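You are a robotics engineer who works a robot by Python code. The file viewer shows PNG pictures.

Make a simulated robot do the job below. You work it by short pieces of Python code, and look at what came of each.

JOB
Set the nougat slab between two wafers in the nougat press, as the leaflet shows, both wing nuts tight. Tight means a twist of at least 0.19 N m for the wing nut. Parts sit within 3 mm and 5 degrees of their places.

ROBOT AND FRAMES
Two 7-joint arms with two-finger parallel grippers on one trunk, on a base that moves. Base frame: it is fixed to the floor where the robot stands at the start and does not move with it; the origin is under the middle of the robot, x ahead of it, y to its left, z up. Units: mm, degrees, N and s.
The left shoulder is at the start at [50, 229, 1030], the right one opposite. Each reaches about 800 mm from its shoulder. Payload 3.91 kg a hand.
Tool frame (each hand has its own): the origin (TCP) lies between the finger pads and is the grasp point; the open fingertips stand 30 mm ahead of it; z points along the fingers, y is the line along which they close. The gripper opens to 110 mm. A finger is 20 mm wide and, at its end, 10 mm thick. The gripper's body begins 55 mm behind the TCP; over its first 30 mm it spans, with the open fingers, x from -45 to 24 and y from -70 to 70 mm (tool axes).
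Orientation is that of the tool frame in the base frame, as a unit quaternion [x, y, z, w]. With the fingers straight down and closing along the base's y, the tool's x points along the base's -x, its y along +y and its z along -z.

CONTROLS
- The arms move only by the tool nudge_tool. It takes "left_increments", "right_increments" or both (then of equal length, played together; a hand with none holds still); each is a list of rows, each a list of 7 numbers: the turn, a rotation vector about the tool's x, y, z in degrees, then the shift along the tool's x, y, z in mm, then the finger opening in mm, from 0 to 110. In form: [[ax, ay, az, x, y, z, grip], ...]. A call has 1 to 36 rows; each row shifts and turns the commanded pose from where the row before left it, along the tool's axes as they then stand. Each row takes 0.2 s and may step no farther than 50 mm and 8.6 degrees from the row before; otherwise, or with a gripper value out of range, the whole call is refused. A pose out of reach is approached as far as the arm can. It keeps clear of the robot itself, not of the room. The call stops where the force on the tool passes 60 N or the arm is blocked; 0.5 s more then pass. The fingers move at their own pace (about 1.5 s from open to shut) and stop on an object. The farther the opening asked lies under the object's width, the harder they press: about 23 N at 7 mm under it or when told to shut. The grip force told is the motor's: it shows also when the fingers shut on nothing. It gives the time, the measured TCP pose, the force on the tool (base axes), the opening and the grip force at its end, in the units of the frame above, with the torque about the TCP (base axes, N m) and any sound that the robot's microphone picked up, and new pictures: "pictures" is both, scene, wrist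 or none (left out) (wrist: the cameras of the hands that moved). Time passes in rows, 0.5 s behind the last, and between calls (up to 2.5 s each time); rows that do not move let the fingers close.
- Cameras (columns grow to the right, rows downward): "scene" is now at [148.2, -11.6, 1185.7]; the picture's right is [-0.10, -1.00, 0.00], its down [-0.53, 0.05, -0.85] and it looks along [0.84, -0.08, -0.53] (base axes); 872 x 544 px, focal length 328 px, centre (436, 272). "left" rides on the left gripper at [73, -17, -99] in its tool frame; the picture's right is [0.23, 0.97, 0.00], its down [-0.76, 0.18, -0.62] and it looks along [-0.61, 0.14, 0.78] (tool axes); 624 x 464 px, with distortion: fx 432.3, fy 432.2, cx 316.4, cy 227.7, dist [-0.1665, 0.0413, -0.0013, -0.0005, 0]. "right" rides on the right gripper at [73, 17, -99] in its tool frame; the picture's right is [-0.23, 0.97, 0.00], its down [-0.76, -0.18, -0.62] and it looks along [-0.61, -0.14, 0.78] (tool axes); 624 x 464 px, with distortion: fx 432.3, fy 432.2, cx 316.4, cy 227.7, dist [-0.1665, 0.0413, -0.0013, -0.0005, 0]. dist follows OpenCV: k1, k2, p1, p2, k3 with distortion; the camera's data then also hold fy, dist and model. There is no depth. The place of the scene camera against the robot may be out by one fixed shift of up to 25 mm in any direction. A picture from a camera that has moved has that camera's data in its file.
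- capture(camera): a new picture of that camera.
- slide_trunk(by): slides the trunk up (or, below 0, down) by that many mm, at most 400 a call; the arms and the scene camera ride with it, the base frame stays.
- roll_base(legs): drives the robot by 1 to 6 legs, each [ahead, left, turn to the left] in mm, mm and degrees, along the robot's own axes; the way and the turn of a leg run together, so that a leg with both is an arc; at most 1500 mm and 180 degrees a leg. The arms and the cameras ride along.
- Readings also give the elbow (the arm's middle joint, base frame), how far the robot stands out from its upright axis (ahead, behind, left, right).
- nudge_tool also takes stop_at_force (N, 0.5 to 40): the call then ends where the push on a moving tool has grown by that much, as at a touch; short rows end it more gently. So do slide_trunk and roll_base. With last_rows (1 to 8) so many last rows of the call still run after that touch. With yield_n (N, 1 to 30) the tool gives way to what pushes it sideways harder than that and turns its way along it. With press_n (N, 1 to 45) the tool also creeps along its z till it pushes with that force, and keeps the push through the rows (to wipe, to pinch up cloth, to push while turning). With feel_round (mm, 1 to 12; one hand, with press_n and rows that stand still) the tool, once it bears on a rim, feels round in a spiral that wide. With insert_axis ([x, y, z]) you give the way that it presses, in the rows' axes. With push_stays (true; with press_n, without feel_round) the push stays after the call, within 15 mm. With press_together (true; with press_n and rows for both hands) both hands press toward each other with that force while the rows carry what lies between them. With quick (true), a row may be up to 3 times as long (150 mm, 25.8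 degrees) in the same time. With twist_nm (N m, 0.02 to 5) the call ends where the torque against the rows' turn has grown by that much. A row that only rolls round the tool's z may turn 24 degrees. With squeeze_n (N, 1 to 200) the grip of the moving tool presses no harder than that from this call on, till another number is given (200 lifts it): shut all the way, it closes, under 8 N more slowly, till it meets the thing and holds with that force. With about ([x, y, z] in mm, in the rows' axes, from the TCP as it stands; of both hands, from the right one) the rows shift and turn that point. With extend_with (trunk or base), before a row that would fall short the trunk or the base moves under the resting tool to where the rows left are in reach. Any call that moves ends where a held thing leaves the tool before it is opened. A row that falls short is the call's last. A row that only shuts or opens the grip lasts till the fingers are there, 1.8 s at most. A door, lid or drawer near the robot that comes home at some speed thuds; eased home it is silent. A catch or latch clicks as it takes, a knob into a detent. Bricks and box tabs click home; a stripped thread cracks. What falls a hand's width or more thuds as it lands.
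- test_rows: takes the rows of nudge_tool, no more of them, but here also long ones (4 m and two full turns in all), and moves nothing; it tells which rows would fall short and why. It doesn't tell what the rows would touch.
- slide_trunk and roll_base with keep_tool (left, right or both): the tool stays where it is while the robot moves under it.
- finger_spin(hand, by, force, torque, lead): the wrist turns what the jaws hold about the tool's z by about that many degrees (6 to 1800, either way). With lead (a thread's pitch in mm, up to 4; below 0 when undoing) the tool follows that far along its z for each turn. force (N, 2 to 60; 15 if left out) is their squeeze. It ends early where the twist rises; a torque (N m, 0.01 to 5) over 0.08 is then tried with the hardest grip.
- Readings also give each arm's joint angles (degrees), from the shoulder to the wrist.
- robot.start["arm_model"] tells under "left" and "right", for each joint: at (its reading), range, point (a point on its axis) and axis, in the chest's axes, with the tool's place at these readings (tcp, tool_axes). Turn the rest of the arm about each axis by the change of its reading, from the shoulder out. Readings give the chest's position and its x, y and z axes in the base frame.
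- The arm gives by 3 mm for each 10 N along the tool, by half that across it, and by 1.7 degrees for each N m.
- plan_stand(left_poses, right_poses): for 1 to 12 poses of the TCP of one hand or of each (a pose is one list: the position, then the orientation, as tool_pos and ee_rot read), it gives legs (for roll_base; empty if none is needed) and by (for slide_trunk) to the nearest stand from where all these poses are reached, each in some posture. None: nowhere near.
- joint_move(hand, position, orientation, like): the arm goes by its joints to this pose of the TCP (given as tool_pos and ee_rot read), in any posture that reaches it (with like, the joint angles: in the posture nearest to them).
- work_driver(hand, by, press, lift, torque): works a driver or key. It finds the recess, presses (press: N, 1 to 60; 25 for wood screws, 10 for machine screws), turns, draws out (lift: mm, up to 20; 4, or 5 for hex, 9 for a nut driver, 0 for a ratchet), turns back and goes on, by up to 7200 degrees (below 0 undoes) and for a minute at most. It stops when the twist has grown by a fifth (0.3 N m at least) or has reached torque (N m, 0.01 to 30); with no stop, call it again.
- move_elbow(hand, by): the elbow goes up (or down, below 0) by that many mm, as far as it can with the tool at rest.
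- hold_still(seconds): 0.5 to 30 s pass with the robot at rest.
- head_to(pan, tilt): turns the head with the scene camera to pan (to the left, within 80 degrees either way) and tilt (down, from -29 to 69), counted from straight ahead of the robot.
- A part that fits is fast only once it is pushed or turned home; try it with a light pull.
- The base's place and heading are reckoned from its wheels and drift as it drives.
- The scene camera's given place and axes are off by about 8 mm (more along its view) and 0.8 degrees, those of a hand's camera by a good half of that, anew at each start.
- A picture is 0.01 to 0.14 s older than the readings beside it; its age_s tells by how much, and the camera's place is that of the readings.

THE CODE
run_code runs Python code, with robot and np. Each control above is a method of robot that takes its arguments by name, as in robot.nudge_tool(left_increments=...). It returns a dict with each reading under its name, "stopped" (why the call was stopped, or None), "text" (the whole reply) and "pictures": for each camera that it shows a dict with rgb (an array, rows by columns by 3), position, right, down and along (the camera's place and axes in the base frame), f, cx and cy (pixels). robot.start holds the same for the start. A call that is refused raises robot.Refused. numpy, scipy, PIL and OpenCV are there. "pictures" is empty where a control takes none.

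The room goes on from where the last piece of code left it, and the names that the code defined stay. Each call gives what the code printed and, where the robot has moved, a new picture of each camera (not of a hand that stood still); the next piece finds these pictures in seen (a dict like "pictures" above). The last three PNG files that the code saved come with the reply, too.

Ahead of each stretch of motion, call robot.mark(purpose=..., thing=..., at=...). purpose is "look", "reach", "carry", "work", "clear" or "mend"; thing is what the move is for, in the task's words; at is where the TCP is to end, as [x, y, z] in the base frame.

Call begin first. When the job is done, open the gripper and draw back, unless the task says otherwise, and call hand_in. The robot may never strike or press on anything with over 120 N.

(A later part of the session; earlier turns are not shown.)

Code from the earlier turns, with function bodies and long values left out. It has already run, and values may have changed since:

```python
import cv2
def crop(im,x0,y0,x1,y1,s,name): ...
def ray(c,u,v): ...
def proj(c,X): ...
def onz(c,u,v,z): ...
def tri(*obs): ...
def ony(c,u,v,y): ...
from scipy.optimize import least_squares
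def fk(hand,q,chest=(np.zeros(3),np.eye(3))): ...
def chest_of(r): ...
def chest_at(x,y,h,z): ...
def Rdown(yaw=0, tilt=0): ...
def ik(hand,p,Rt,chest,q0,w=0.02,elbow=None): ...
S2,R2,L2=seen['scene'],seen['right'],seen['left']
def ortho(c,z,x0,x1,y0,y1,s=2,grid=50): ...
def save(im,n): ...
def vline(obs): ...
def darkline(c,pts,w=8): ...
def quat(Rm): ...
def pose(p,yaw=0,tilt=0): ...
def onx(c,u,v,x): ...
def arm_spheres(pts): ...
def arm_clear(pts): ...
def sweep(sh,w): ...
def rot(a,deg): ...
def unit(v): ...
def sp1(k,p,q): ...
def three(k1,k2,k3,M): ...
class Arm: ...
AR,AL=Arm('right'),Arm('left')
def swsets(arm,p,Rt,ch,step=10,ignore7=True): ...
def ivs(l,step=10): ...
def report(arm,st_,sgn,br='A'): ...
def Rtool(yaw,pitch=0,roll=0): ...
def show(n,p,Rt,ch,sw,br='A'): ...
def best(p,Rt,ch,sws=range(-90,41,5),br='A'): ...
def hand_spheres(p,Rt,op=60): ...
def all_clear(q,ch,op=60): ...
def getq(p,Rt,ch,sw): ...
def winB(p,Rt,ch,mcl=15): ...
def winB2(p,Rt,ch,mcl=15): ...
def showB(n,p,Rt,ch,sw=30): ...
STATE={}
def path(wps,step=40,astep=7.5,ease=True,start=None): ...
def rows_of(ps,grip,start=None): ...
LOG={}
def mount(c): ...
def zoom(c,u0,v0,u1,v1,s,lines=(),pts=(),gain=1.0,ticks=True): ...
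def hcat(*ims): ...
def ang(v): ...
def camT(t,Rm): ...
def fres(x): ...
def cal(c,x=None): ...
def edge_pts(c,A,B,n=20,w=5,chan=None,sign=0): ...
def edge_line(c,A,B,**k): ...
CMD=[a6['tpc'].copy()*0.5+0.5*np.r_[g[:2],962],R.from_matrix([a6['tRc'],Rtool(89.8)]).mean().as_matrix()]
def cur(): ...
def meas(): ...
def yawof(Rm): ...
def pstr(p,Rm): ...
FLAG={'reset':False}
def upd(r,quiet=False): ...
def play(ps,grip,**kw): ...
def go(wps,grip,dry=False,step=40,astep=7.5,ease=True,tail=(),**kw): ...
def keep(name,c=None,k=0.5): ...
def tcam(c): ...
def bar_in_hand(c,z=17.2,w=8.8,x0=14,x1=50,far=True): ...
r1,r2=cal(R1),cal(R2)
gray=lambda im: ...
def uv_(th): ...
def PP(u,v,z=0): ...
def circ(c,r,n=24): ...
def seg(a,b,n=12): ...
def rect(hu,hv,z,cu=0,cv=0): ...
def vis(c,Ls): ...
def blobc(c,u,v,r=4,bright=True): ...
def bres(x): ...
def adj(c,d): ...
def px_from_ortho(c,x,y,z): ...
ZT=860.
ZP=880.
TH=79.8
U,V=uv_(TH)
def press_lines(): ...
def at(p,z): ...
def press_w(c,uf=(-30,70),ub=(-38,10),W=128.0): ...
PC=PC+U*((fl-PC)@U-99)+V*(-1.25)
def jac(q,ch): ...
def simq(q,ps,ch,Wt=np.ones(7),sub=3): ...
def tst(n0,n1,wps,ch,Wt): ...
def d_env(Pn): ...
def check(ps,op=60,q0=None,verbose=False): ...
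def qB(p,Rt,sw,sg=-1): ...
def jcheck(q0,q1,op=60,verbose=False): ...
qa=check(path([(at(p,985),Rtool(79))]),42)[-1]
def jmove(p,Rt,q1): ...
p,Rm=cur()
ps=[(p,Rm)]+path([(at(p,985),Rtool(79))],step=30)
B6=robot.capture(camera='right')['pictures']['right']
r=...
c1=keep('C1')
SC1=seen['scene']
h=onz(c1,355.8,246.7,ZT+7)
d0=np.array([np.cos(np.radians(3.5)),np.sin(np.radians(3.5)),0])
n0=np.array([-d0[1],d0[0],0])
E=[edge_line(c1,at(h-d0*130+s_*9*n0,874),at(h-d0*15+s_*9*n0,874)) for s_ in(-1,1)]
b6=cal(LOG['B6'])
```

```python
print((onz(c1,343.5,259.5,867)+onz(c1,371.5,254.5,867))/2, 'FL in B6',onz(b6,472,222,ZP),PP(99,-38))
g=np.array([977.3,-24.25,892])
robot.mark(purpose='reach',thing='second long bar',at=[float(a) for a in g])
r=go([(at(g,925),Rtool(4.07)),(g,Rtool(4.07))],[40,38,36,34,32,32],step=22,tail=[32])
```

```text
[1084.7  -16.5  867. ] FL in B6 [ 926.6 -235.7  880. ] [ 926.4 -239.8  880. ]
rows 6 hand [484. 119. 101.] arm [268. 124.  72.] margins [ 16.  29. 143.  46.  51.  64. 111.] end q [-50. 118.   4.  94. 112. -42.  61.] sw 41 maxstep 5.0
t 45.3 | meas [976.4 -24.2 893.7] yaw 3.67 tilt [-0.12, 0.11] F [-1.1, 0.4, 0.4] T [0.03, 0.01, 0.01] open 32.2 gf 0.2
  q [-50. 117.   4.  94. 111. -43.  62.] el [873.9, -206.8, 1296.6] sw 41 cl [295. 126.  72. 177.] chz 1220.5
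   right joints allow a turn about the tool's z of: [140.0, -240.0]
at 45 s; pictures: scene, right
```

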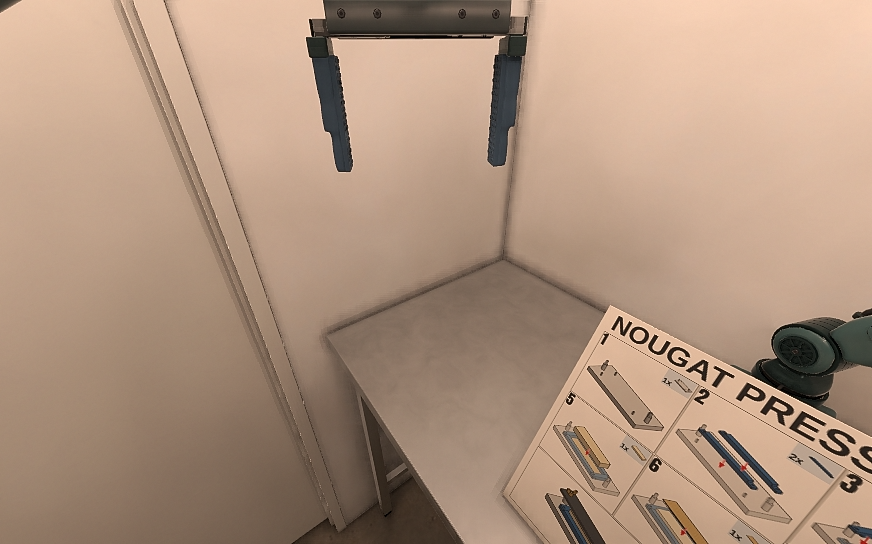

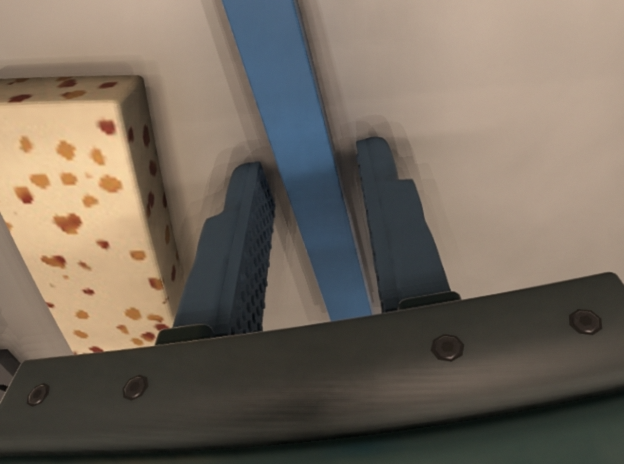

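```python
c2=keep('C2',k=1)
def ortho_raw(c,z,x0,x1,y0,y1,s=3): return ortho(c,z,x0,x1,y0,y1,s=s,grid=0)
def match(ca,cb,z,box,s=3):
    A=ortho_raw(ca,z,*box,s=s).astype(np.float32)[...,2];B=ortho_raw(cb,z,*box,s=s).astype(np.float32)[...,2]
    A=A/cv2.GaussianBlur(A,(0,0),15);B=B/cv2.GaussianBlur(B,(0,0),15)
    M=np.eye(2,3,dtype=np.float32);sh,_=cv2.phaseCorrelate(A-A.mean(),B-B.mean());M[:,2]=sh
    cc,M=cv2.findTransformECC(A,B,M,cv2.MOTION_AFFINE,(3,100,1e-6),None,5)
    c0=np.array([A.shape[1]/2,A.shape[0]/2,1]);d=M@c0-c0[:2]
    return 'cc %.3f scale %.4f %.4f rot %.2f shift x %.2f y %.2f'%(cc,M[0,0],M[1,1],np.degrees(M[1,0]-M[0,1])/2,-d[1]/s,-d[0]/s)
for z in(878,882,886): print(z,match(c1,c2,z,(935,1010,-125,-88)))
E=[edge_line(c2,at(g-d0*45+s_*9*n0,874),at(g-d0*15+s_*9*n0,874)) for s_ in(-1,1)];print(E,bar_in_hand(LOG['C2'],z=19,w=9,far=False))
save(hcat(ortho(c1,884,900,1130,-180,-50,s=4,grid=20),ortho(c2,884,900,1130,-180,-50,s=4,grid=20)),'a.png')
```

```text
C2 settled [976.4 -24.7 893.4] yaw 3.81 tilt [0.02, 0.1] | cmd [977.3 -24.2 892. ] yaw 4.07 tilt [0.0, 0.0]
878 cc 0.868 scale 1.0111 1.0166 rot -0.05 shift x 1.33 y -2.19
882 cc 0.756 scale 0.9936 1.0000 rot -0.15 shift x 0.29 y -0.81
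886 cc 0.628 scale 0.9783 0.9670 rot -1.15 shift x -1.58 y 0.99
[(array([933. , -36.8, 874. ]), array([962.9, -34.5, 874. ]), 4.32, 0.02), (array([931.9, -18.8, 874. ]), array([961.8, -16.6, 874. ]), 4.2, 0.03)] [(np.float64(-8.79), np.float64(-9.1), 0.02), (np.float64(9.12), np.float64(8.87), 0.03)]
at 45 s; pictures: a.png
```

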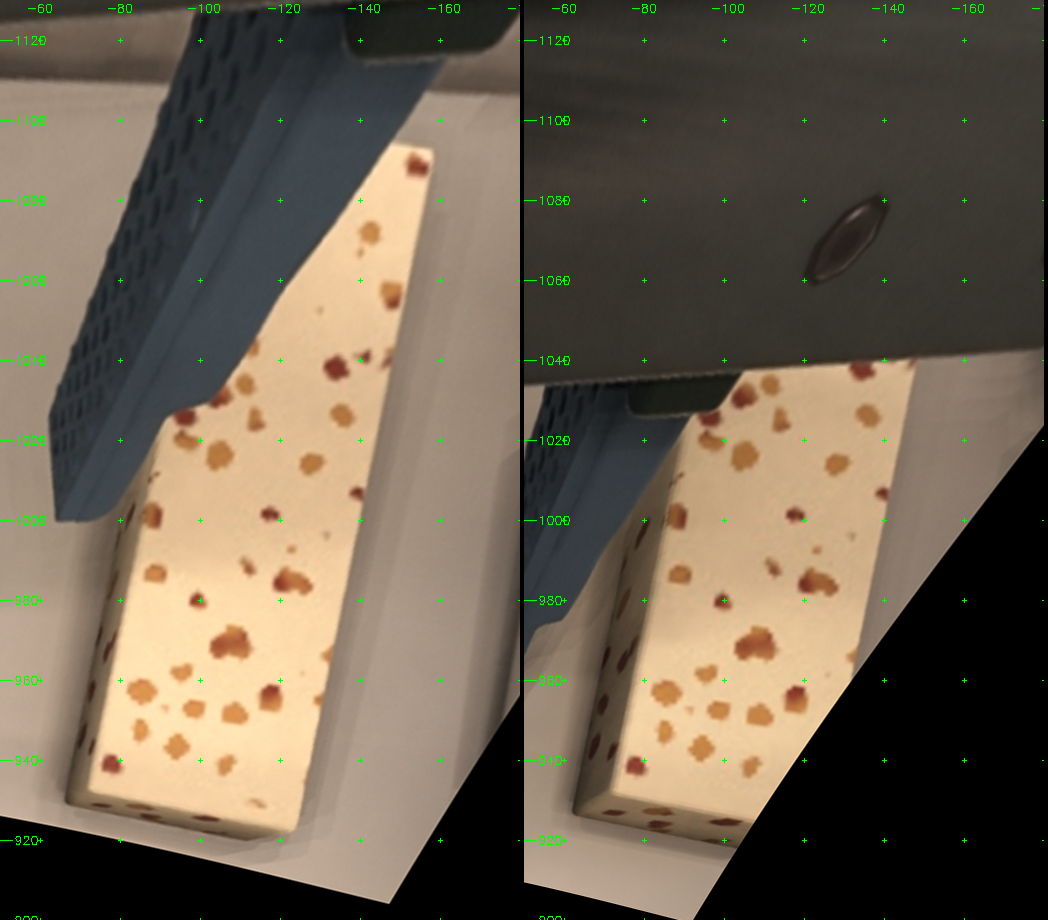

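```python
p,Rm=cur()
r=play([(p,Rm)],[0])
if 15<r['right_opening']<19:
    tgt=at(PP(0.5,-38),943)
    robot.mark(purpose='carry',thing='second long bar',at=[float(a) for a in tgt])
    r=go([(at(p,905),Rm),((975,-32,965),Rtool(0)),((962,-170,1005),Rtool(-45)),((918,-325,985),Rtool(-96)),(tgt,Rtool(TH-180))],0,step=32,astep=7)
```

```text
t 46.1 | meas [976.3 -24.2 893.6] yaw 3.67 tilt [-0.12, 0.11] F [0.0, 0.5, -0.4] T [0.0, -0.02, 0.01] open 17.1 gf 23.3
  q [-50. 117.   4.  94. 111. -43.  62.] el [873.9, -206.8, 1296.6] sw 41 cl [295. 126.  72. 177.] chz 1220.5
   right joints allow a turn about the tool's z of: [140.0, -240.0]
rows 20 hand [183. 113.  88.] arm [163. 125.  76.] margins [20. 11. 59. 33. 22. 61. 67.] end q [ 14. 130. -88. 110. 142. -25. 105.] sw 16 maxstep 9.0
t 50.4 | meas [ 908.2 -336.5  941.7] yaw -99.98 tilt [0.22, -0.26] F [0.5, -0.7, -0.9] T [-0.01, 0.0, -0.01] open 17.1 gf 23.1
  q [ 16. 129. -89. 110. 138. -26. 108.] el [761.8, -340.4, 1397.3] sw 17 cl [159. 184.  78. 226.] chz 1221.9
   right joints allow a turn about the tool's z of: [80.0, -300.0]
at 50 s; pictures: scene, right
```

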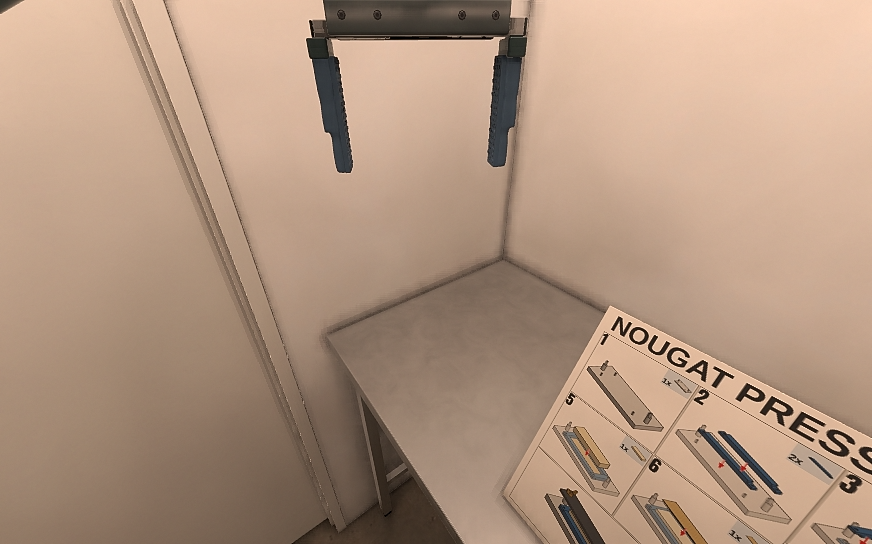

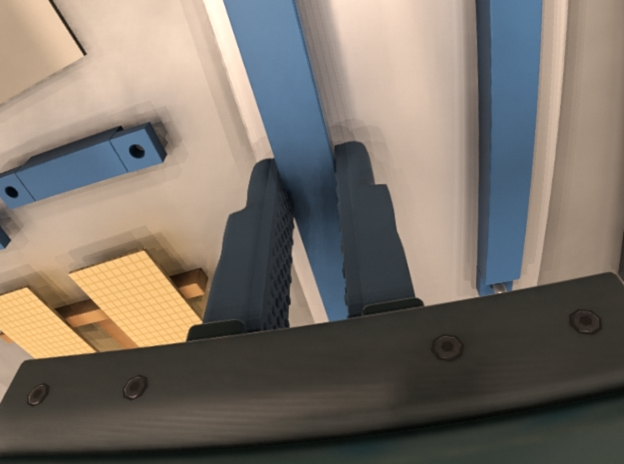

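```python
c3=keep('C3',k=1);print(bar_in_hand(LOG['C3'],z=19.4,w=9))
def barlines(cv): return [rect(90,9,14,0,cv),rect(108,9,7,0,cv)]
save(hcat(zoom(c3,465,255,545,305,10,vis(c3,press_lines()+barlines(38)),gain=1.3),zoom(c3,170,0,300,180,4,vis(c3,press_lines()))),'a.png')
def vline_(c,u0,u1,v,z,**k):
    e=edge_line(c,PP(u0,v,z),PP(u1,v,z),**k);return [round(float((e[0]-PC)@V),2),round(float((e[1]-PC)@V),2),e[2],e[3]]
def uline_(c,u,v0,v1,z,**k):
    e=edge_line(c,PP(u,v0,z),PP(u,v1,z),**k);return [round(float((e[0]-PC)@U),2),round(float((e[1]-PC)@U),2),e[2],e[3]]
for z in(-2,0,2): print(z,'front',vline_(c3,-5,38,-64,z,chan=gray),'back',vline_(c3,-70,25,64,z,chan=gray),'bar',vline_(c3,-80,25,29,14+z),vline_(c3,-80,25,47,14+z))
print('tool uv',(c3['tpc']-PC)@U,(c3['tpc']-PC)@V)
```

```text
C3 settled [ 909.7 -337.3  941.7] yaw -99.95 tilt [0.09, -0.23] | cmd [ 909.  -336.8  943. ] yaw -100.20 tilt [0.0, 0.0]
[(np.float64(-9.0), np.float64(-8.96), 0.02), (np.float64(8.92), np.float64(8.92), 0.02), (np.float64(-9.06), np.float64(-9.08), 0.03)]
-2 front [-64.8, -63.95, 78.67, 0.22] back [65.93, 64.52, 80.66, 1.36] bar [31.7, 27.49, 82.09, 0.82] [49.0, 48.48, 80.08, 0.04]
0 front [-64.26, -63.39, 78.64, 0.21] back [65.55, 65.61, 79.76, 0.04] bar [30.46, 30.48, 79.79, 0.06] [48.53, 48.56, 79.78, 0.06]
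2 front [-63.71, -62.85, 78.65, 0.2] back [64.46, 64.71, 79.65, 0.04] bar [29.69, 30.38, 79.42, 0.06] [47.52, 48.33, 79.36, 0.04]
tool uv 0.15201241880391891 -37.250541631225715
at 50 s; pictures: a.png
```

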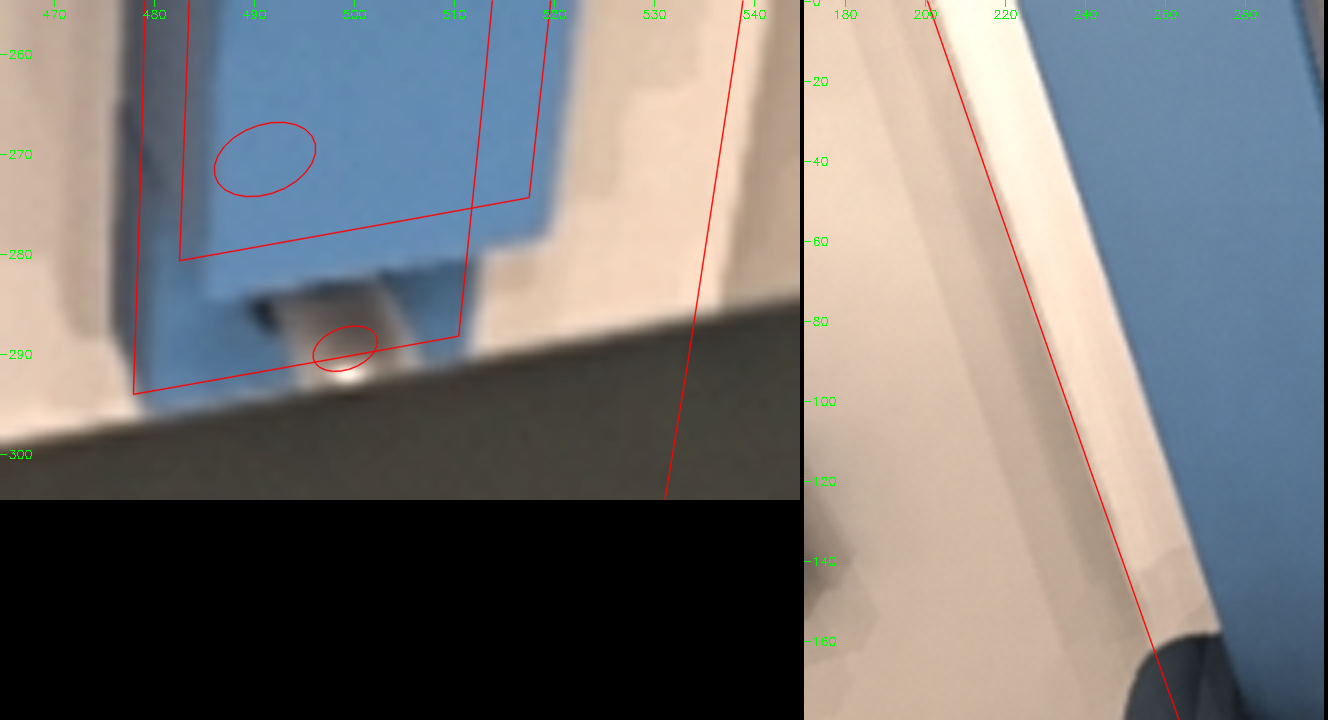

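```python
dz=1.5
st_=(onz(c3,485.3,284.7,ZP+14+dz)+onz(c3,519.8,278.3,ZP+14+dz))/2;pt=onz(c3,499.2,293.3,ZP+14.3+dz)
print('step u',(st_-PC)@U,'pin uv',(pt-PC)@U,(pt-PC)@V)
t6=onz(b6,350.8,261.3,ZP+14.3);s6=(onz(b6,332.5,254,ZP+14)+onz(b6,361.5,248.8,ZP+14))/2;print('left end: pin-step',(t6-s6)@U)
```

```text
step u -91.6899936464543 pin uv -99.95171319929644 37.58218224590651
left end: pin-step 8.205912015761834
at 50 s; pictures: none, as the robot has not moved
```

```python
PC=PC+U*(-0.95)+V*0.8;tgt=PP(0.5,-38)
zs=ZP+dz+33.4
robot.mark(purpose='carry',thing='second long bar',at=[float(tgt[0]),float(tgt[1]),zs])
ps=[(at(tgt,z),Rtool(79.85-180)) for z in (937,932,928,925,922,919,916,zs-2.5)]
r=play(ps,0,stop_at_force=5)
```

```text
t 52.7 | meas [ 908.4 -336.5  915.3] yaw -100.39 tilt [-0.07, 0.09] F [-0.5, -0.1, 0.0] T [0.1, -0.07, 0.06] open 17.1 gf 22.7
  q [ 16. 125. -90. 108. 137. -23. 109.] el [779.2, -345.4, 1378.1] sw 16 cl [158. 184.  71. 201.] chz 1221.9
   right joints allow a turn about the tool's z of: [80.0, -300.0] | stopped in row 8 (right hand): the force on the tool changed by as much as was asked; the commanded pose now lies on the row's line, as far along as the tool got
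at 53 s; pictures: scene, right
```

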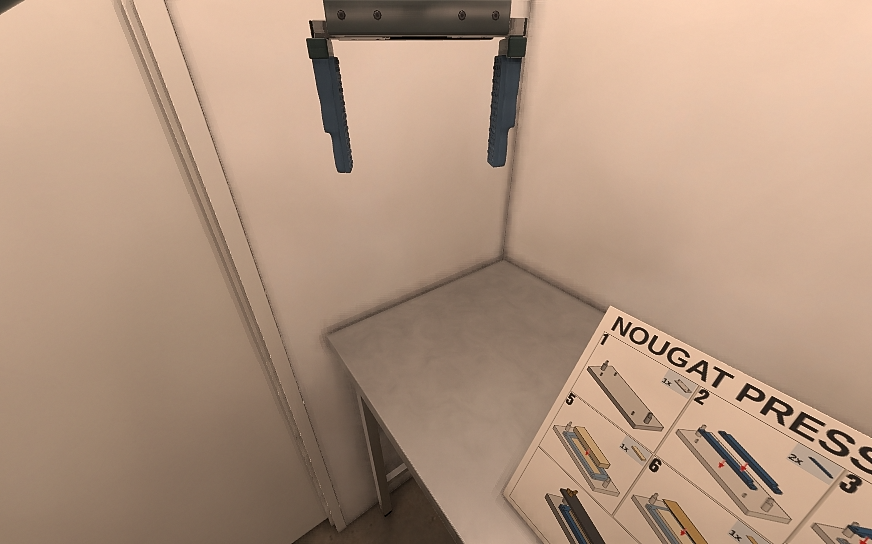

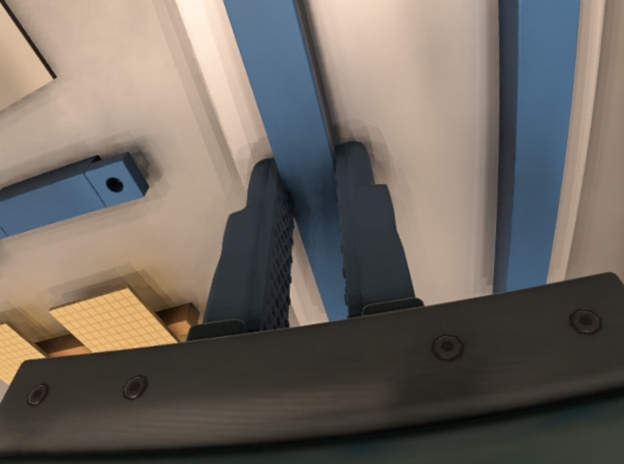

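```python
c4=keep('C4');print(bar_in_hand(LOG['C4'],z=19.4,w=9))
hA=onz(c3,*blobc(c3,137,151,r=7,bright=False),874);hB=onz(c3,*blobc(c3,12,191,r=7,bright=False),874)
print('s2 holes',hA,hB,np.linalg.norm(hA-hB),ang(hA-hB))
print('foot corner',onz(c3,86,54,863),'foot edge',onz(c3,2,102,863),onz(c3,52,2,863))
print('wafer2 corners',onz(c3,145,250,877),onz(c3,69,271,877),'wafer1',onz(c3,27,287,877))
# old frame -> new frame from R1
o={k:onz(r1,*v,z) for k,(v,z) in dict(s1n=((380,43),874),s1f=((379,113.4),874),s2n=((399,144.5),874),s2f=((399.5,199),874),foot=((432,184),863),w2a=((355,185.5),877),w2b=((348.5,145.7),877),w2c=((201,172),877),w2d=((215.5,209.5),877),w1a=((343.7,117.2),877),w1b=((335,69),877),w1c=((173.3,102.7),877),w1d=((190.5,147),877),nut1=((265.5,295.5),869),FL=((463,247),880),FR=((316.5,255.5),880),tabFR=((126,16),860),tabR=((262,331),860),lBR=((421,29),862)).items()}
src=np.array([o['s2n'],o['s2f'],o['foot'],o['FL'],o['FR'],o['w2a']])[:,:2];dst=np.array([hB,hA,onz(c3,86,54,863),PP(99,-38),PP(-99,-38),onz(c3,145,250,877)])[:,:2]
a_,b_=src-src.mean(0),dst-dst.mean(0);th=np.arctan2((a_[:,0]*b_[:,1]-a_[:,1]*b_[:,0]).sum(),(a_*b_).sum());R2d=np.array([[np.cos(th),-np.sin(th)],[np.sin(th),np.cos(th)]])
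def o2n(p): return np.r_[R2d@(np.array(p)[:2]-src.mean(0))+dst.mean(0),p[2]]
print(np.degrees(th),np.round(a_@R2d.T-b_,1).tolist())
N={k:o2n(v) for k,v in o.items()};print({k:np.round(v[:2]).tolist() for k,v in N.items()})
print('leaflet top right',o2n(tri((r2,434,162),(cal(R2) if 0 else L2,79,69))[0]),onz(cal(LOG['A9']),58,47,1131)+[-5,-0,0])
```

```text
C4 settled [ 910.6 -336.1  915.9] yaw -100.27 tilt [-0.1, 0.12] | cmd [ 908.4 -336.5  915.3] yaw -100.39 tilt [-0.07, 0.09]
[(np.float64(-9.03), np.float64(-8.96), 0.02), (np.float64(8.91), np.float64(8.95), 0.03), (np.float64(-9.04), np.float64(-9.11), 0.02)]
s2 holes [ 832.1 -315.9  874. ] [ 756.4 -306.1  874. ] 76.30519631907663 -7.371239341326522
foot corner [ 833. -271.  863.] foot edge [ 780.  -269.3  863. ] [ 833.5 -247.1  863. ]
wafer2 corners [ 801.7 -364.5  877. ] [ 749. -360.  877.] wafer1 [ 712.  -359.8  877. ]
-1.1858856019756085 [[1.7, 0.7], [1.4, 0.8], [-4.2, -0.4], [2.3, 0.4], [2.0, -1.2], [-3.2, -0.5]]
{'s1n': [640.0, -307.0], 's1f': [715.0, -321.0], 's2n': [758.0, -305.0], 's2f': [834.0, -315.0], 'foot': [829.0, -271.0], 'w2a': [798.0, -365.0], 'w2b': [744.0, -362.0], 'w2c': [734.0, -538.0], 'w2d': [790.0, -542.0], 'w1a': [709.0, -360.0], 'w1b': [655.0, -357.0], 'w1c': [645.0, -533.0], 'w1d': [700.0, -536.0], 'nut1': [964.0, -534.0], 'FL': [929.0, -241.0], 'FR': [894.0, -437.0], 'tabFR': [549.0, -549.0], 'tabR': [1055.0, -572.0], 'lBR': [639.0, -263.0]}
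leaflet top right [ 784.2 -268.4 1131.4] [ 782.3 -271.  1131. ]
at 53 s; pictures: none, as the robot has not moved
```

```python
LEAFY=-268
def hand_spheres(p,Rt,op=60):
    L=[(0,op/2+5,22,8),(0,-op/2-5,22,8),(0,op/2+8,-20,12),(0,-op/2-8,-20,12)]
    w=max(50,op/2+5)
    for y in(-w,-25,0,25,w):
        for x in(-35,14):
            for z in(-65,-95): L.append((x,y if z>-70 else np.clip(y,-52,52),z,11))
    L+=[(0,0,-120,42),(0,0,-150,42),(0,0,-190,46),(78,18,-106,24),(50,12,-122,16)]
    L=np.array(L,float);return np.c_[L[:,:3]@Rt.T+p,L[:,3]]
def tipp(tip,yaw,pitch=0,roll=0):
    Rm=Rtool(yaw,pitch,roll);return (np.array(tip,float)-30*Rm[:,2],Rm)
s2c=(hA+hB)/2;s1c=(N['s1n']+N['s1f'])/2
p,Rm=cur()
w1=[(at(p,950),Rm),tipp((868,-326,950),-98.5,7),tipp(at(s2c,925)+[22,-4,0],-97.4,10)]
qs=check(path(w1),110)
w2=[tipp(at(s2c,890),-97.4,10),tipp(at(s2c,867.5),-97.4,10)]
qs=check(path(w2,start=w1[-1]),110,q0=qs[-1])
w3=[tipp(at(s2c,885)+[3,-2,0],-97.4,10),tipp((850,-365,935),-99,10),tipp(PP(-99,0,40),-100.2,10),tipp(PP(-99,0,8),-100.2,10)]
qs=check(path(w3,start=w2[-1]),94,q0=qs[-1])
w4=[tipp(PP(-99,0,70),-100.2,10),tipp((800,-420,960),-10,0),tipp(at(s1c,935)+[-5,-55,0],79.4,-8)]
qs4=check(path(w4,start=w3[-1]),110,q0=qs[-1],verbose=True)
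```

```text
rows 6 hand [171. 156.  40.] arm [115. 183.  42.] margins [82.  5. 42. 18. 23. 85. 64.] end q [  32.  141. -105.  126.  138.  -20.   95.] sw 22 maxstep 8.0
rows 4 hand [173. 261.  34.] arm [113. 290.  34.] margins [97.  7. 34. 16. 27. 97. 77.] end q [  32.  130. -113.  126.  135.   -7.   95.] sw 14 maxstep 6.0
rows 9 hand [ 48. 143.  40.] arm [ 46. 166.  38.] margins [98.  5. 30. 17. 19. 68. 77.] end q [  55.  128. -117.   83.  145.  -44.   79.] sw 32 maxstep 10.0
[ 928. -448.  935.] [  53.  129. -114.   84.  145.  -46.   80.] 33 [ 48. 135. 205.] [ 46. 166. 134.]
[ 928. -448.  968.] [  49.  133. -109.   86.  145.  -49.   81.] 34 [ 48. 135. 196.] [ 46. 166. 144.]
[ 921. -446.  984.] [  48.  136. -107.   89.  143.  -50.   77.] 35 [ 52. 142. 179.] [ 50. 173. 151.]
[ 911. -444.  986.] [  48.  138. -107.   92.  140.  -49.   73.] 36 [ 57. 152. 160.] [ 55. 183. 154.]
[ 901. -442.  987.] [  48.  140. -107.   95.  137.  -48.   68.] 37 [ 62. 162. 141.] [ 60. 192. 157.]
[ 890. -440.  988.] [  48.  141. -107.   98.  134.  -47.   63.] 37 [ 62. 169. 124.] [ 65. 202. 159.]
[ 880. -438.  988.] [  49.  143. -107.  101.  131.  -47.   58.] 38 [ 60. 178. 109.] [ 70. 212. 156.]
[ 870. -436.  989.] [  49.  145. -107.  103.  128.  -46.   53.] 38 [ 59. 188.  97.] [ 70. 222. 152.]
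[ 859. -434.  989.] [  49.  146. -107.  106.  125.  -46.   48.] 39 [ 58. 200.  88.] [ 69. 232. 146.]
[ 849. -432.  989.] [  49.  148. -107.  108.  122.  -45.   43.] 39 [ 58. 212.  83.] [ 68. 242. 140.]
[ 839. -429.  990.] [  50.  150. -107.  111.  120.  -45.   38.] 40 [ 60. 225.  81.] [ 68. 252. 134.]
[ 828. -427.  990.] [  50.  151. -108.  113.  117.  -45.   33.] 40 [ 62. 240.  82.] [ 67. 262. 128.]
[ 818. -425.  990.] [  51.  153. -108.  116.  114.  -45.   27.] 41 [ 66. 255.  87.] [ 67. 273. 122.]
[ 807. -422.  990.] [  51.  154. -108.  118.  112.  -45.   21.] 41 [ 71. 272.  94.] [ 66. 283. 116.]
[ 797. -419.  990.] [  52.  156. -109.  120.  110.  -45.   15.] 42 [ 76. 289.  89.] [ 65. 293. 112.]
[ 787. -416.  990.] [  53.  158. -110.  122.  108.  -45.    8.] 43 [ 78. 305.  82.] [ 64. 304. 108.]
[ 776. -413.  989.] [  54.  160. -110.  124.  107.  -46.    2.] 44 [ 81. 308.  77.] [ 64. 315. 106.]
[ 766. -410.  988.] [  55.  162. -111.  126.  105.  -46.   -5.] 45 [ 86. 312.  74.] [ 63. 325. 104.]
[ 755. -406.  986.] [  56.  164. -112.  127.  104.  -46.  -12.] 45 [ 89. 317.  63.] [ 63. 336. 102.]
[ 745. -403.  984.] [  56.  166. -113.  129.  102.  -46.  -20.] 46 [ 94. 323.  56.] [ 63. 347. 102.]
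[ 734. -399.  982.] [  57.  167. -114.  130.  101.  -46.  -27.] 47 [100. 330.  54.] [ 64. 358. 103.]
[ 724. -395.  980.] [  58.  169. -115.  132.  100.  -46.  -35.] 48 [101. 338.  57.] [ 64. 369. 105.]
[ 713. -391.  977.] [  59.  171. -117.  133.   99.  -46.  -43.] 48 [ 95. 347.  64.] [ 66. 380. 107.]
[ 703. -387.  974.] [  60.  173. -118.  134.   98.  -46.  -51.] 49 [ 89. 357.  74.] [ 67. 391. 111.]
[ 693. -382.  971.] [  61.  175. -120.  135.   98.  -46.  -60.] 50 [ 85. 368.  79.] [ 69. 402. 114.]
[ 682. -378.  968.] [  62.  178. -121.  136.   97.  -46.  -69.] 50 [ 82. 380.  80.] [ 72. 413. 119.]
[ 675. -375.  966.] [  63.  179. -122.  137.   97.  -47.  -75.] 51 [ 80. 389.  78.] [ 74. 421. 122.]
[ 672. -373.  965.] [  63.  180. -123.  137.   97.  -47.  -78.] 51 [ 80. 394.  77.] [ 75. 424. 124.]
rows 28 hand [ 48. 135.  54.] arm [ 46. 166. 102.] margins [107. -33.  24.   7.  19.  65.  91.] end q [  63.  180. -123.  137.   97.  -47.  -78.] sw 51 maxstep 9.0
at 53 s; pictures: none, as the robot has not moved
```

```python
p,Rm=cur()
robot.mark(purpose='clear',thing='second long bar',at=[float(p[0]),float(p[1]),950])
ps=[(p,Rm)]+path(w1,step=30)
n=len(ps);gr=[30,34]+[110]*(n-2)
print([np.round(a[0]).tolist() for a in ps]);check(ps,110)
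gr=[30,36,60]+[110]*(n-3)
robot.mark(purpose='reach',thing='short bar',at=[float(a) for a in w1[-1][0]])
print(robot.test_rows(right_increments=rows_of(ps,gr))['text'])
r=play(ps,gr)
```

```text
[[911.0, -336.0, 916.0], [911.0, -336.0, 927.0], [911.0, -336.0, 947.0], [899.0, -334.0, 966.0], [878.0, -331.0, 978.0], [855.0, -328.0, 979.0], [834.0, -324.0, 970.0], [821.0, -321.0, 959.0], [816.0, -320.0, 955.0]]
rows 9 hand [170. 156.  40.] arm [115. 183.  42.] margins [82.  5. 42. 18. 23. 85. 64.] end q [  32.  141. -105.  126.  138.  -20.   95.] sw 22 maxstep 5.0
every row is in reach
t 55.1 | meas [ 812.1 -324.9  954.9] yaw -97.65 tilt [0.01, 9.92] F [0.0, 0.5, -0.7] T [0.0, -0.02, -0.01] open 109.9 gf 0.1
  q [  32.  142. -106.  127.  137.  -21.   95.] el [683.8, -387.1, 1416.6] sw 22 cl [113. 285.  43. 237.] chz 1221.9
   right joints allow a turn about the tool's z of: [100.0, -280.0]
at 55 s; pictures: scene, right
```

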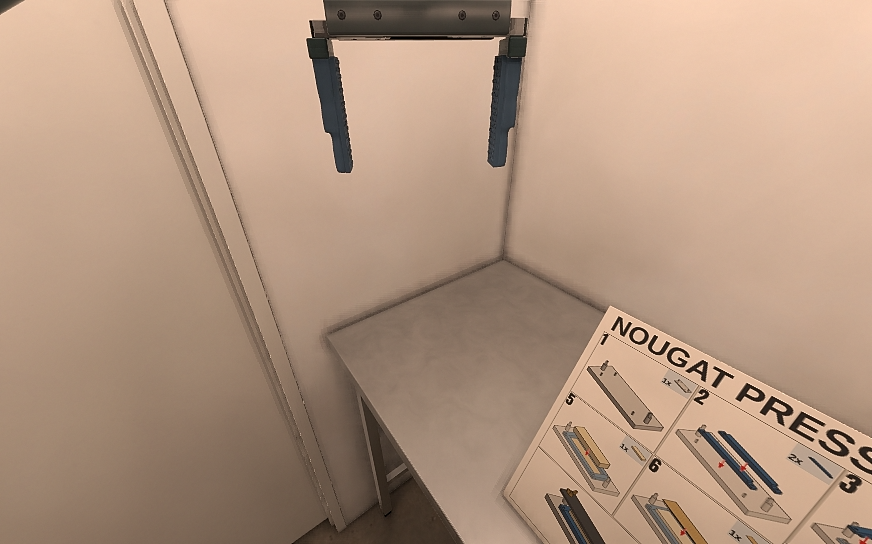

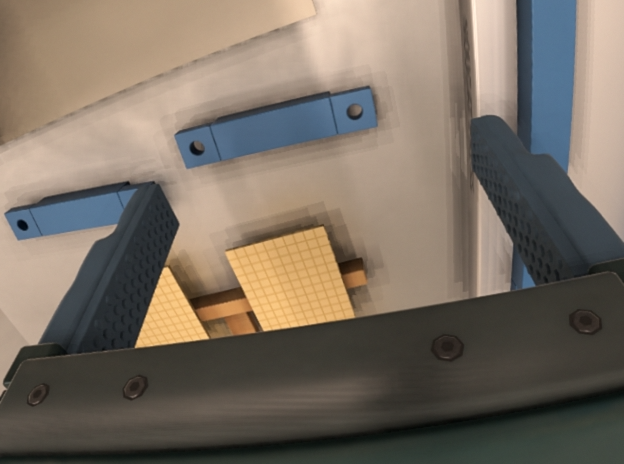

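```python
d1=keep('D1',k=1)
from scipy.ndimage import map_coordinates,gaussian_filter1d
def fit_circle(c,X,r0,w=1.6,chan=None,sign=1,angs=None,e1=None,e2=None):
    im=c['rgb'].astype(np.float32);g=(im[...,2]-im[...,0]) if chan is None else chan(im);X=np.array(X,float)
    e1=np.array([1.,0,0]) if e1 is None else e1;e2=np.array([0,1.,0]) if e2 is None else e2
    for it in range(3):
        Pn=[];rr=np.arange(r0-w,r0+w,0.04)
        for t in np.radians(np.arange(0,360,10) if angs is None else angs):
            dv=np.array([np.cos(t),np.sin(t)]);uv=proj(c,X+rr[:,None]*(dv[0]*e1+dv[1]*e2))
            pr=gaussian_filter1d(map_coordinates(g,[uv[:,1],uv[:,0]],order=1,mode='nearest'),6,order=1)*sign
            Pn.append(dv*rr[pr.argmax()])
        Pn=np.array(Pn);s=least_squares(lambda x:np.linalg.norm(Pn-x[:2],axis=1)-x[2],[0,0,r0],loss='soft_l1',f_scale=0.1)
        X=X+s.x[0]*e1+s.x[1]*e2
    return X,round(float(s.x[2]),2),round(float(np.median(np.abs(s.fun))),2)
blue=lambda im:im[...,2]-0.6*im[...,0]
for z in(872,874,876):
    A_=fit_circle(d1,onz(d1,354.5,111,z),3.7,chan=blue);B_=fit_circle(d1,onz(d1,197,147.5,z),3.7,chan=blue)
    print(z,A_,B_,np.linalg.norm(A_[0]-B_[0]).round(2),ang(A_[0]-B_[0]).round(2))
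print('ends',onz(d1,372,88,874),onz(d1,376.5,125.5,874),onz(d1,175,135,874),onz(d1,187,168,874))
print('s1',fit_circle(d1,onz(d1,22.5,225,874),3.7,chan=blue),edge_line(d1,onz(d1,20,239,874),onz(d1,110,222,874)))
save(zoom(d1,0,60,400,340,3.5),'a.png')
```

```text
D1 settled [ 812.4 -322.8  954.5] yaw -97.65 tilt [-0.1, 10.01] | cmd [ 815.5 -320.2  954.5] yaw -97.40 tilt [0.0, 10.0]
872 (array([ 831.9, -314.6,  872. ]), 3.67, 0.04) (array([ 755.8, -304.8,  872. ]), 3.63, 0.06) 76.82 -7.33
874 (array([ 832. , -314.1,  874. ]), 3.63, 0.04) (array([ 756.6, -304.4,  874. ]), 3.6, 0.06) 76.03 -7.33
876 (array([ 832.1, -313.6,  876. ]), 3.59, 0.04) (array([ 757.5, -304. ,  876. ]), 3.56, 0.05) 75.24 -7.33
ends [ 842.6 -306.8  874. ] [ 839.4 -323.6  874. ] [ 749.7 -295.   874. ] [ 747.3 -311.9  874. ]
s1 (array([ 638.2, -306.5,  874. ]), 3.48, 0.06) (array([ 630.2, -314. ,  874. ]), array([ 691.6, -325.2,  874. ]), -10.37, 0.01)
at 55 s; pictures: a.png
```

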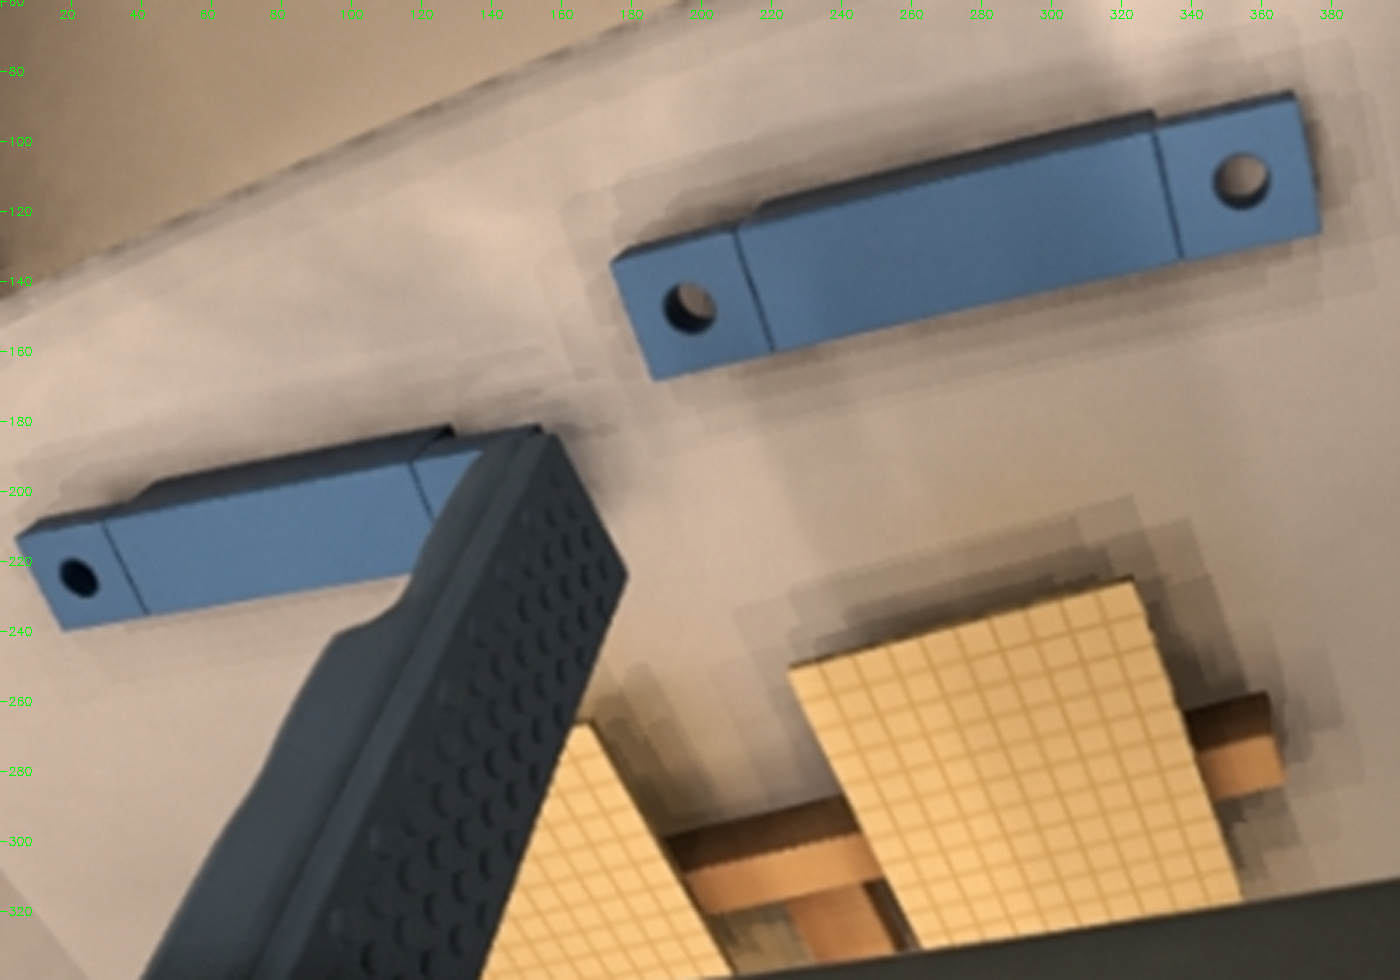

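```python
s2c=np.array([794.3,-309.25,874])
w2=[tipp(at(s2c,888)+[0,-2,0],-97.33,10),tipp(at(s2c,867.5),-97.33,10)]
robot.mark(purpose='reach',thing='short bar',at=[float(a) for a in w2[-1][0]])
r=go(w2,106,step=18)
```

```text
rows 6 hand [169. 261.  36.] arm [113. 289.  34.] margins [97.  6. 34. 16. 27. 96. 76.] end q [  31.  130. -113.  126.  135.   -7.   96.] sw 14 maxstep 3.0
t 56.6 | meas [ 796.1 -316.3  897.3] yaw -97.18 tilt [0.22, 9.99] F [-0.8, -1.2, 0.1] T [0.0, 0.01, 0.03] open 105.8 gf 0.1
  q [  31.  130. -112.  126.  135.   -8.   96.] el [734.9, -382.7, 1377.7] sw 14 cl [115. 301.  33. 179.] chz 1221.9
   right joints allow a turn about the tool's z of: [100.0, -300.0]
at 57 s; pictures: scene, right
```

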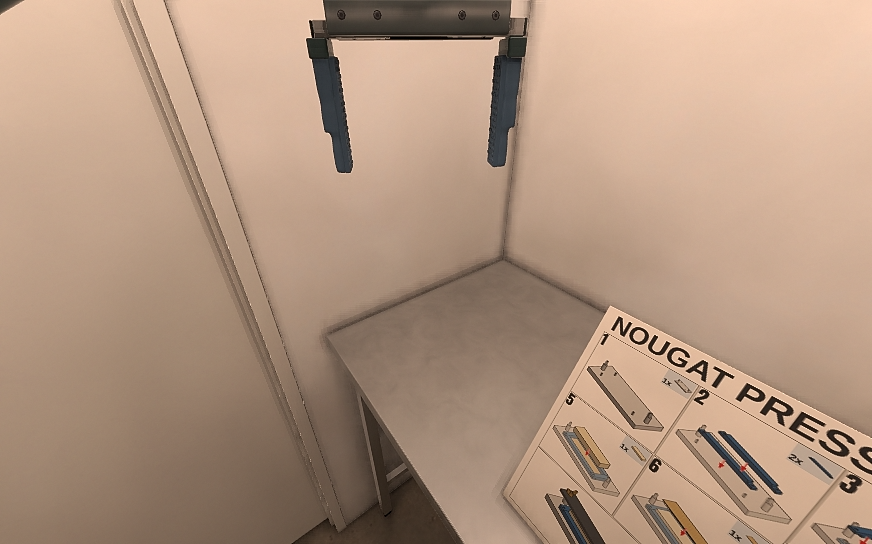

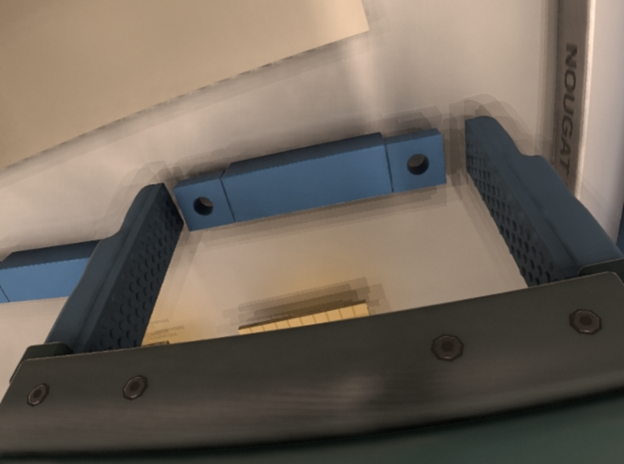

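```python
d2=keep('D2',k=1)
def two_holes(c,pa,pb,z0,L=76.0,r0=3.6,chan=blue):
    z=z0
    for _ in range(3):
        A_=fit_circle(c,onz(c,*pa,z),r0,chan=chan);B_=fit_circle(c,onz(c,*pb,z),r0,chan=chan);d=np.linalg.norm(A_[0]-B_[0]);zz=z
        z=c['position'][2]-(c['position'][2]-z)*L/d
    m=(A_[0]+B_[0])/2;print('holes',A_,B_,'mid',np.round(m,2),'ang %.2f'%ang(A_[0]-B_[0]));return A_[0],B_[0]
A_,B_=two_holes(d2,(418,163),(203.5,205.5),874);m=(A_+B_)/2
tip=d2['tpc']+30*d2['tRc'][:,2];print('tip',tip,'bar top in tool',d2['tRc'].T@(m-d2['tpc']))
```

```text
D2 settled [ 797.1 -315.5  896.7] yaw -97.02 tilt [0.14, 10.05] | cmd [ 793.6 -314.4  897. ] yaw -97.33 tilt [-0.0, 10.0]
holes (array([ 832.9, -316.2,  873.5]), 3.64, 0.03) (array([ 757.5, -306.7,  873.5]), 3.6, 0.04) mid [ 795.2 -311.5  873.5] ang -7.17
tip [ 797.7 -310.3  867.2] bar top in tool [-0.3 -2.4 23.5]
at 57 s; pictures: none, as the robot has not moved
```

```python
p,Rm=cur();p=p+Rm[:,1]*(-2.2)
r=play([(p,Rm),(p,Rm)],[100,0])
if 90<r['right_opening']<96:
    hv=tipp(PP(-99,0,52-6.3),TH-180,10)
    robot.mark(purpose='carry',thing='short bar',at=[float(a) for a in hv[0]])
    r=go([(p+[1,-1,14],Rm),tipp((845,-365,932),-99,10),hv],0,step=28)
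```

```text
t 57.7 | meas [ 792.5 -315.4  897.2] yaw -97.18 tilt [0.14, 10.07] F [0.2, 0.7, 0.7] T [-0.01, 0.0, 0.0] open 93.2 gf 22.5
  q [  31.  131. -113.  126.  135.   -7.   96.] el [732.3, -382.9, 1376.0] sw 14 cl [115. 304.  33. 180.] chz 1221.9
   right joints allow a turn about the tool's z of: [100.0, -300.0]
rows 10 hand [ 48. 148.  39.] arm [ 46. 166.  36.] margins [98.  5. 35. 18. 20. 67. 76.] end q [  51.  132. -111.   85.  144.  -48.   81.] sw 34 maxstep 7.0
t 60.0 | meas [ 924.7 -446.6  956.4] yaw -100.34 tilt [-0.06, 10.11] F [-0.6, -0.9, -0.9] T [0.02, -0.03, 0.02] open 93.2 gf 22.9
  q [  51.  133. -111.   87.  144.  -47.   81.] el [699.8, -426.5, 1340.8] sw 34 cl [ 49. 169. 142. 238.] chz 1221.9
   right joints allow a turn about the tool's z of: [100.0, -270.0]
at 60 s; pictures: scene, right
```

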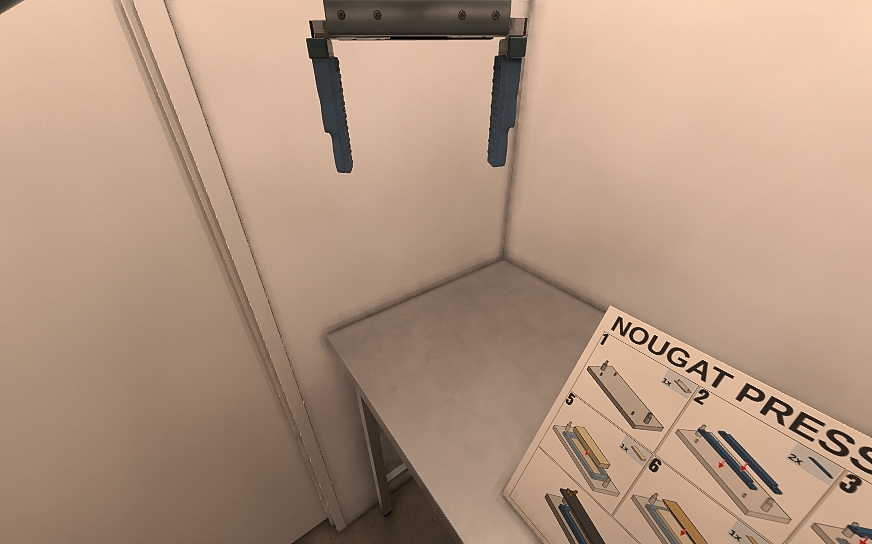

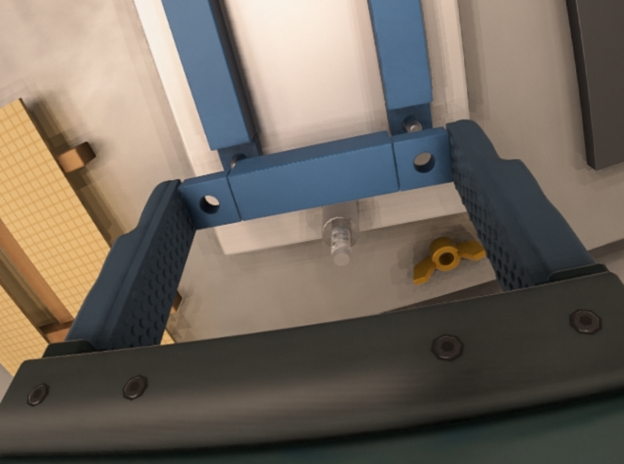

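```python
d3=keep('D3',k=1)
A_,B_=two_holes(d3,(424,161.5),(210,204),932);m=(A_+B_)/2;print('in tool',d3['tRc'].T@(m-d3['tpc']),'holes uv',(A_-PC)@U,(A_-PC)@V,(B_-PC)@U,(B_-PC)@V)
Ls=vis(d3,press_lines()+barlines(38)+barlines(-38))
save(hcat(zoom(d3,200,130,275,195,9,Ls,gain=1.4),zoom(d3,375,90,450,155,9,Ls,gain=1.4)),'a.png')
save(zoom(d3,295,190,500,300,6,Ls),'b.png')
for z in(-2,0,2): print(z,vline_(d3,-80,-25,-47,14+z),vline_(d3,-85,-30,47,14+z),vline_(d3,-85,-30,29,14+z))
```

```text
D3 settled [ 927.1 -446.1  956.5] yaw -100.26 tilt [-0.04, 10.17] | cmd [ 928.5 -447.6  955.2] yaw -100.20 tilt [0.0, 10.0]
holes (array([ 965.1, -449.5,  932.2]), 3.67, 0.03) (array([ 890.3, -435.5,  932.2]), 3.87, 0.09) mid [ 927.7 -442.5  932.2] ang -10.57
in tool [-0.6 -0.  24.5] holes uv -99.52650997942735 36.34990162530794 -99.0367405500916 -39.64852040411589
-2 [-47.38, -47.28, 79.7, 0.03] [48.53, 48.45, 79.88, 0.01] [30.0, 30.13, 79.67, 0.08]
0 [-46.63, -46.55, 79.72, 0.03] [48.42, 48.42, 79.8, 0.02] [29.86, 30.06, 79.58, 0.09]
2 [-45.92, -45.82, 79.69, 0.02] [48.16, 48.41, 79.54, 0.02] [29.73, 29.86, 79.66, 0.07]
at 60 s; pictures: a.png, b.png
```

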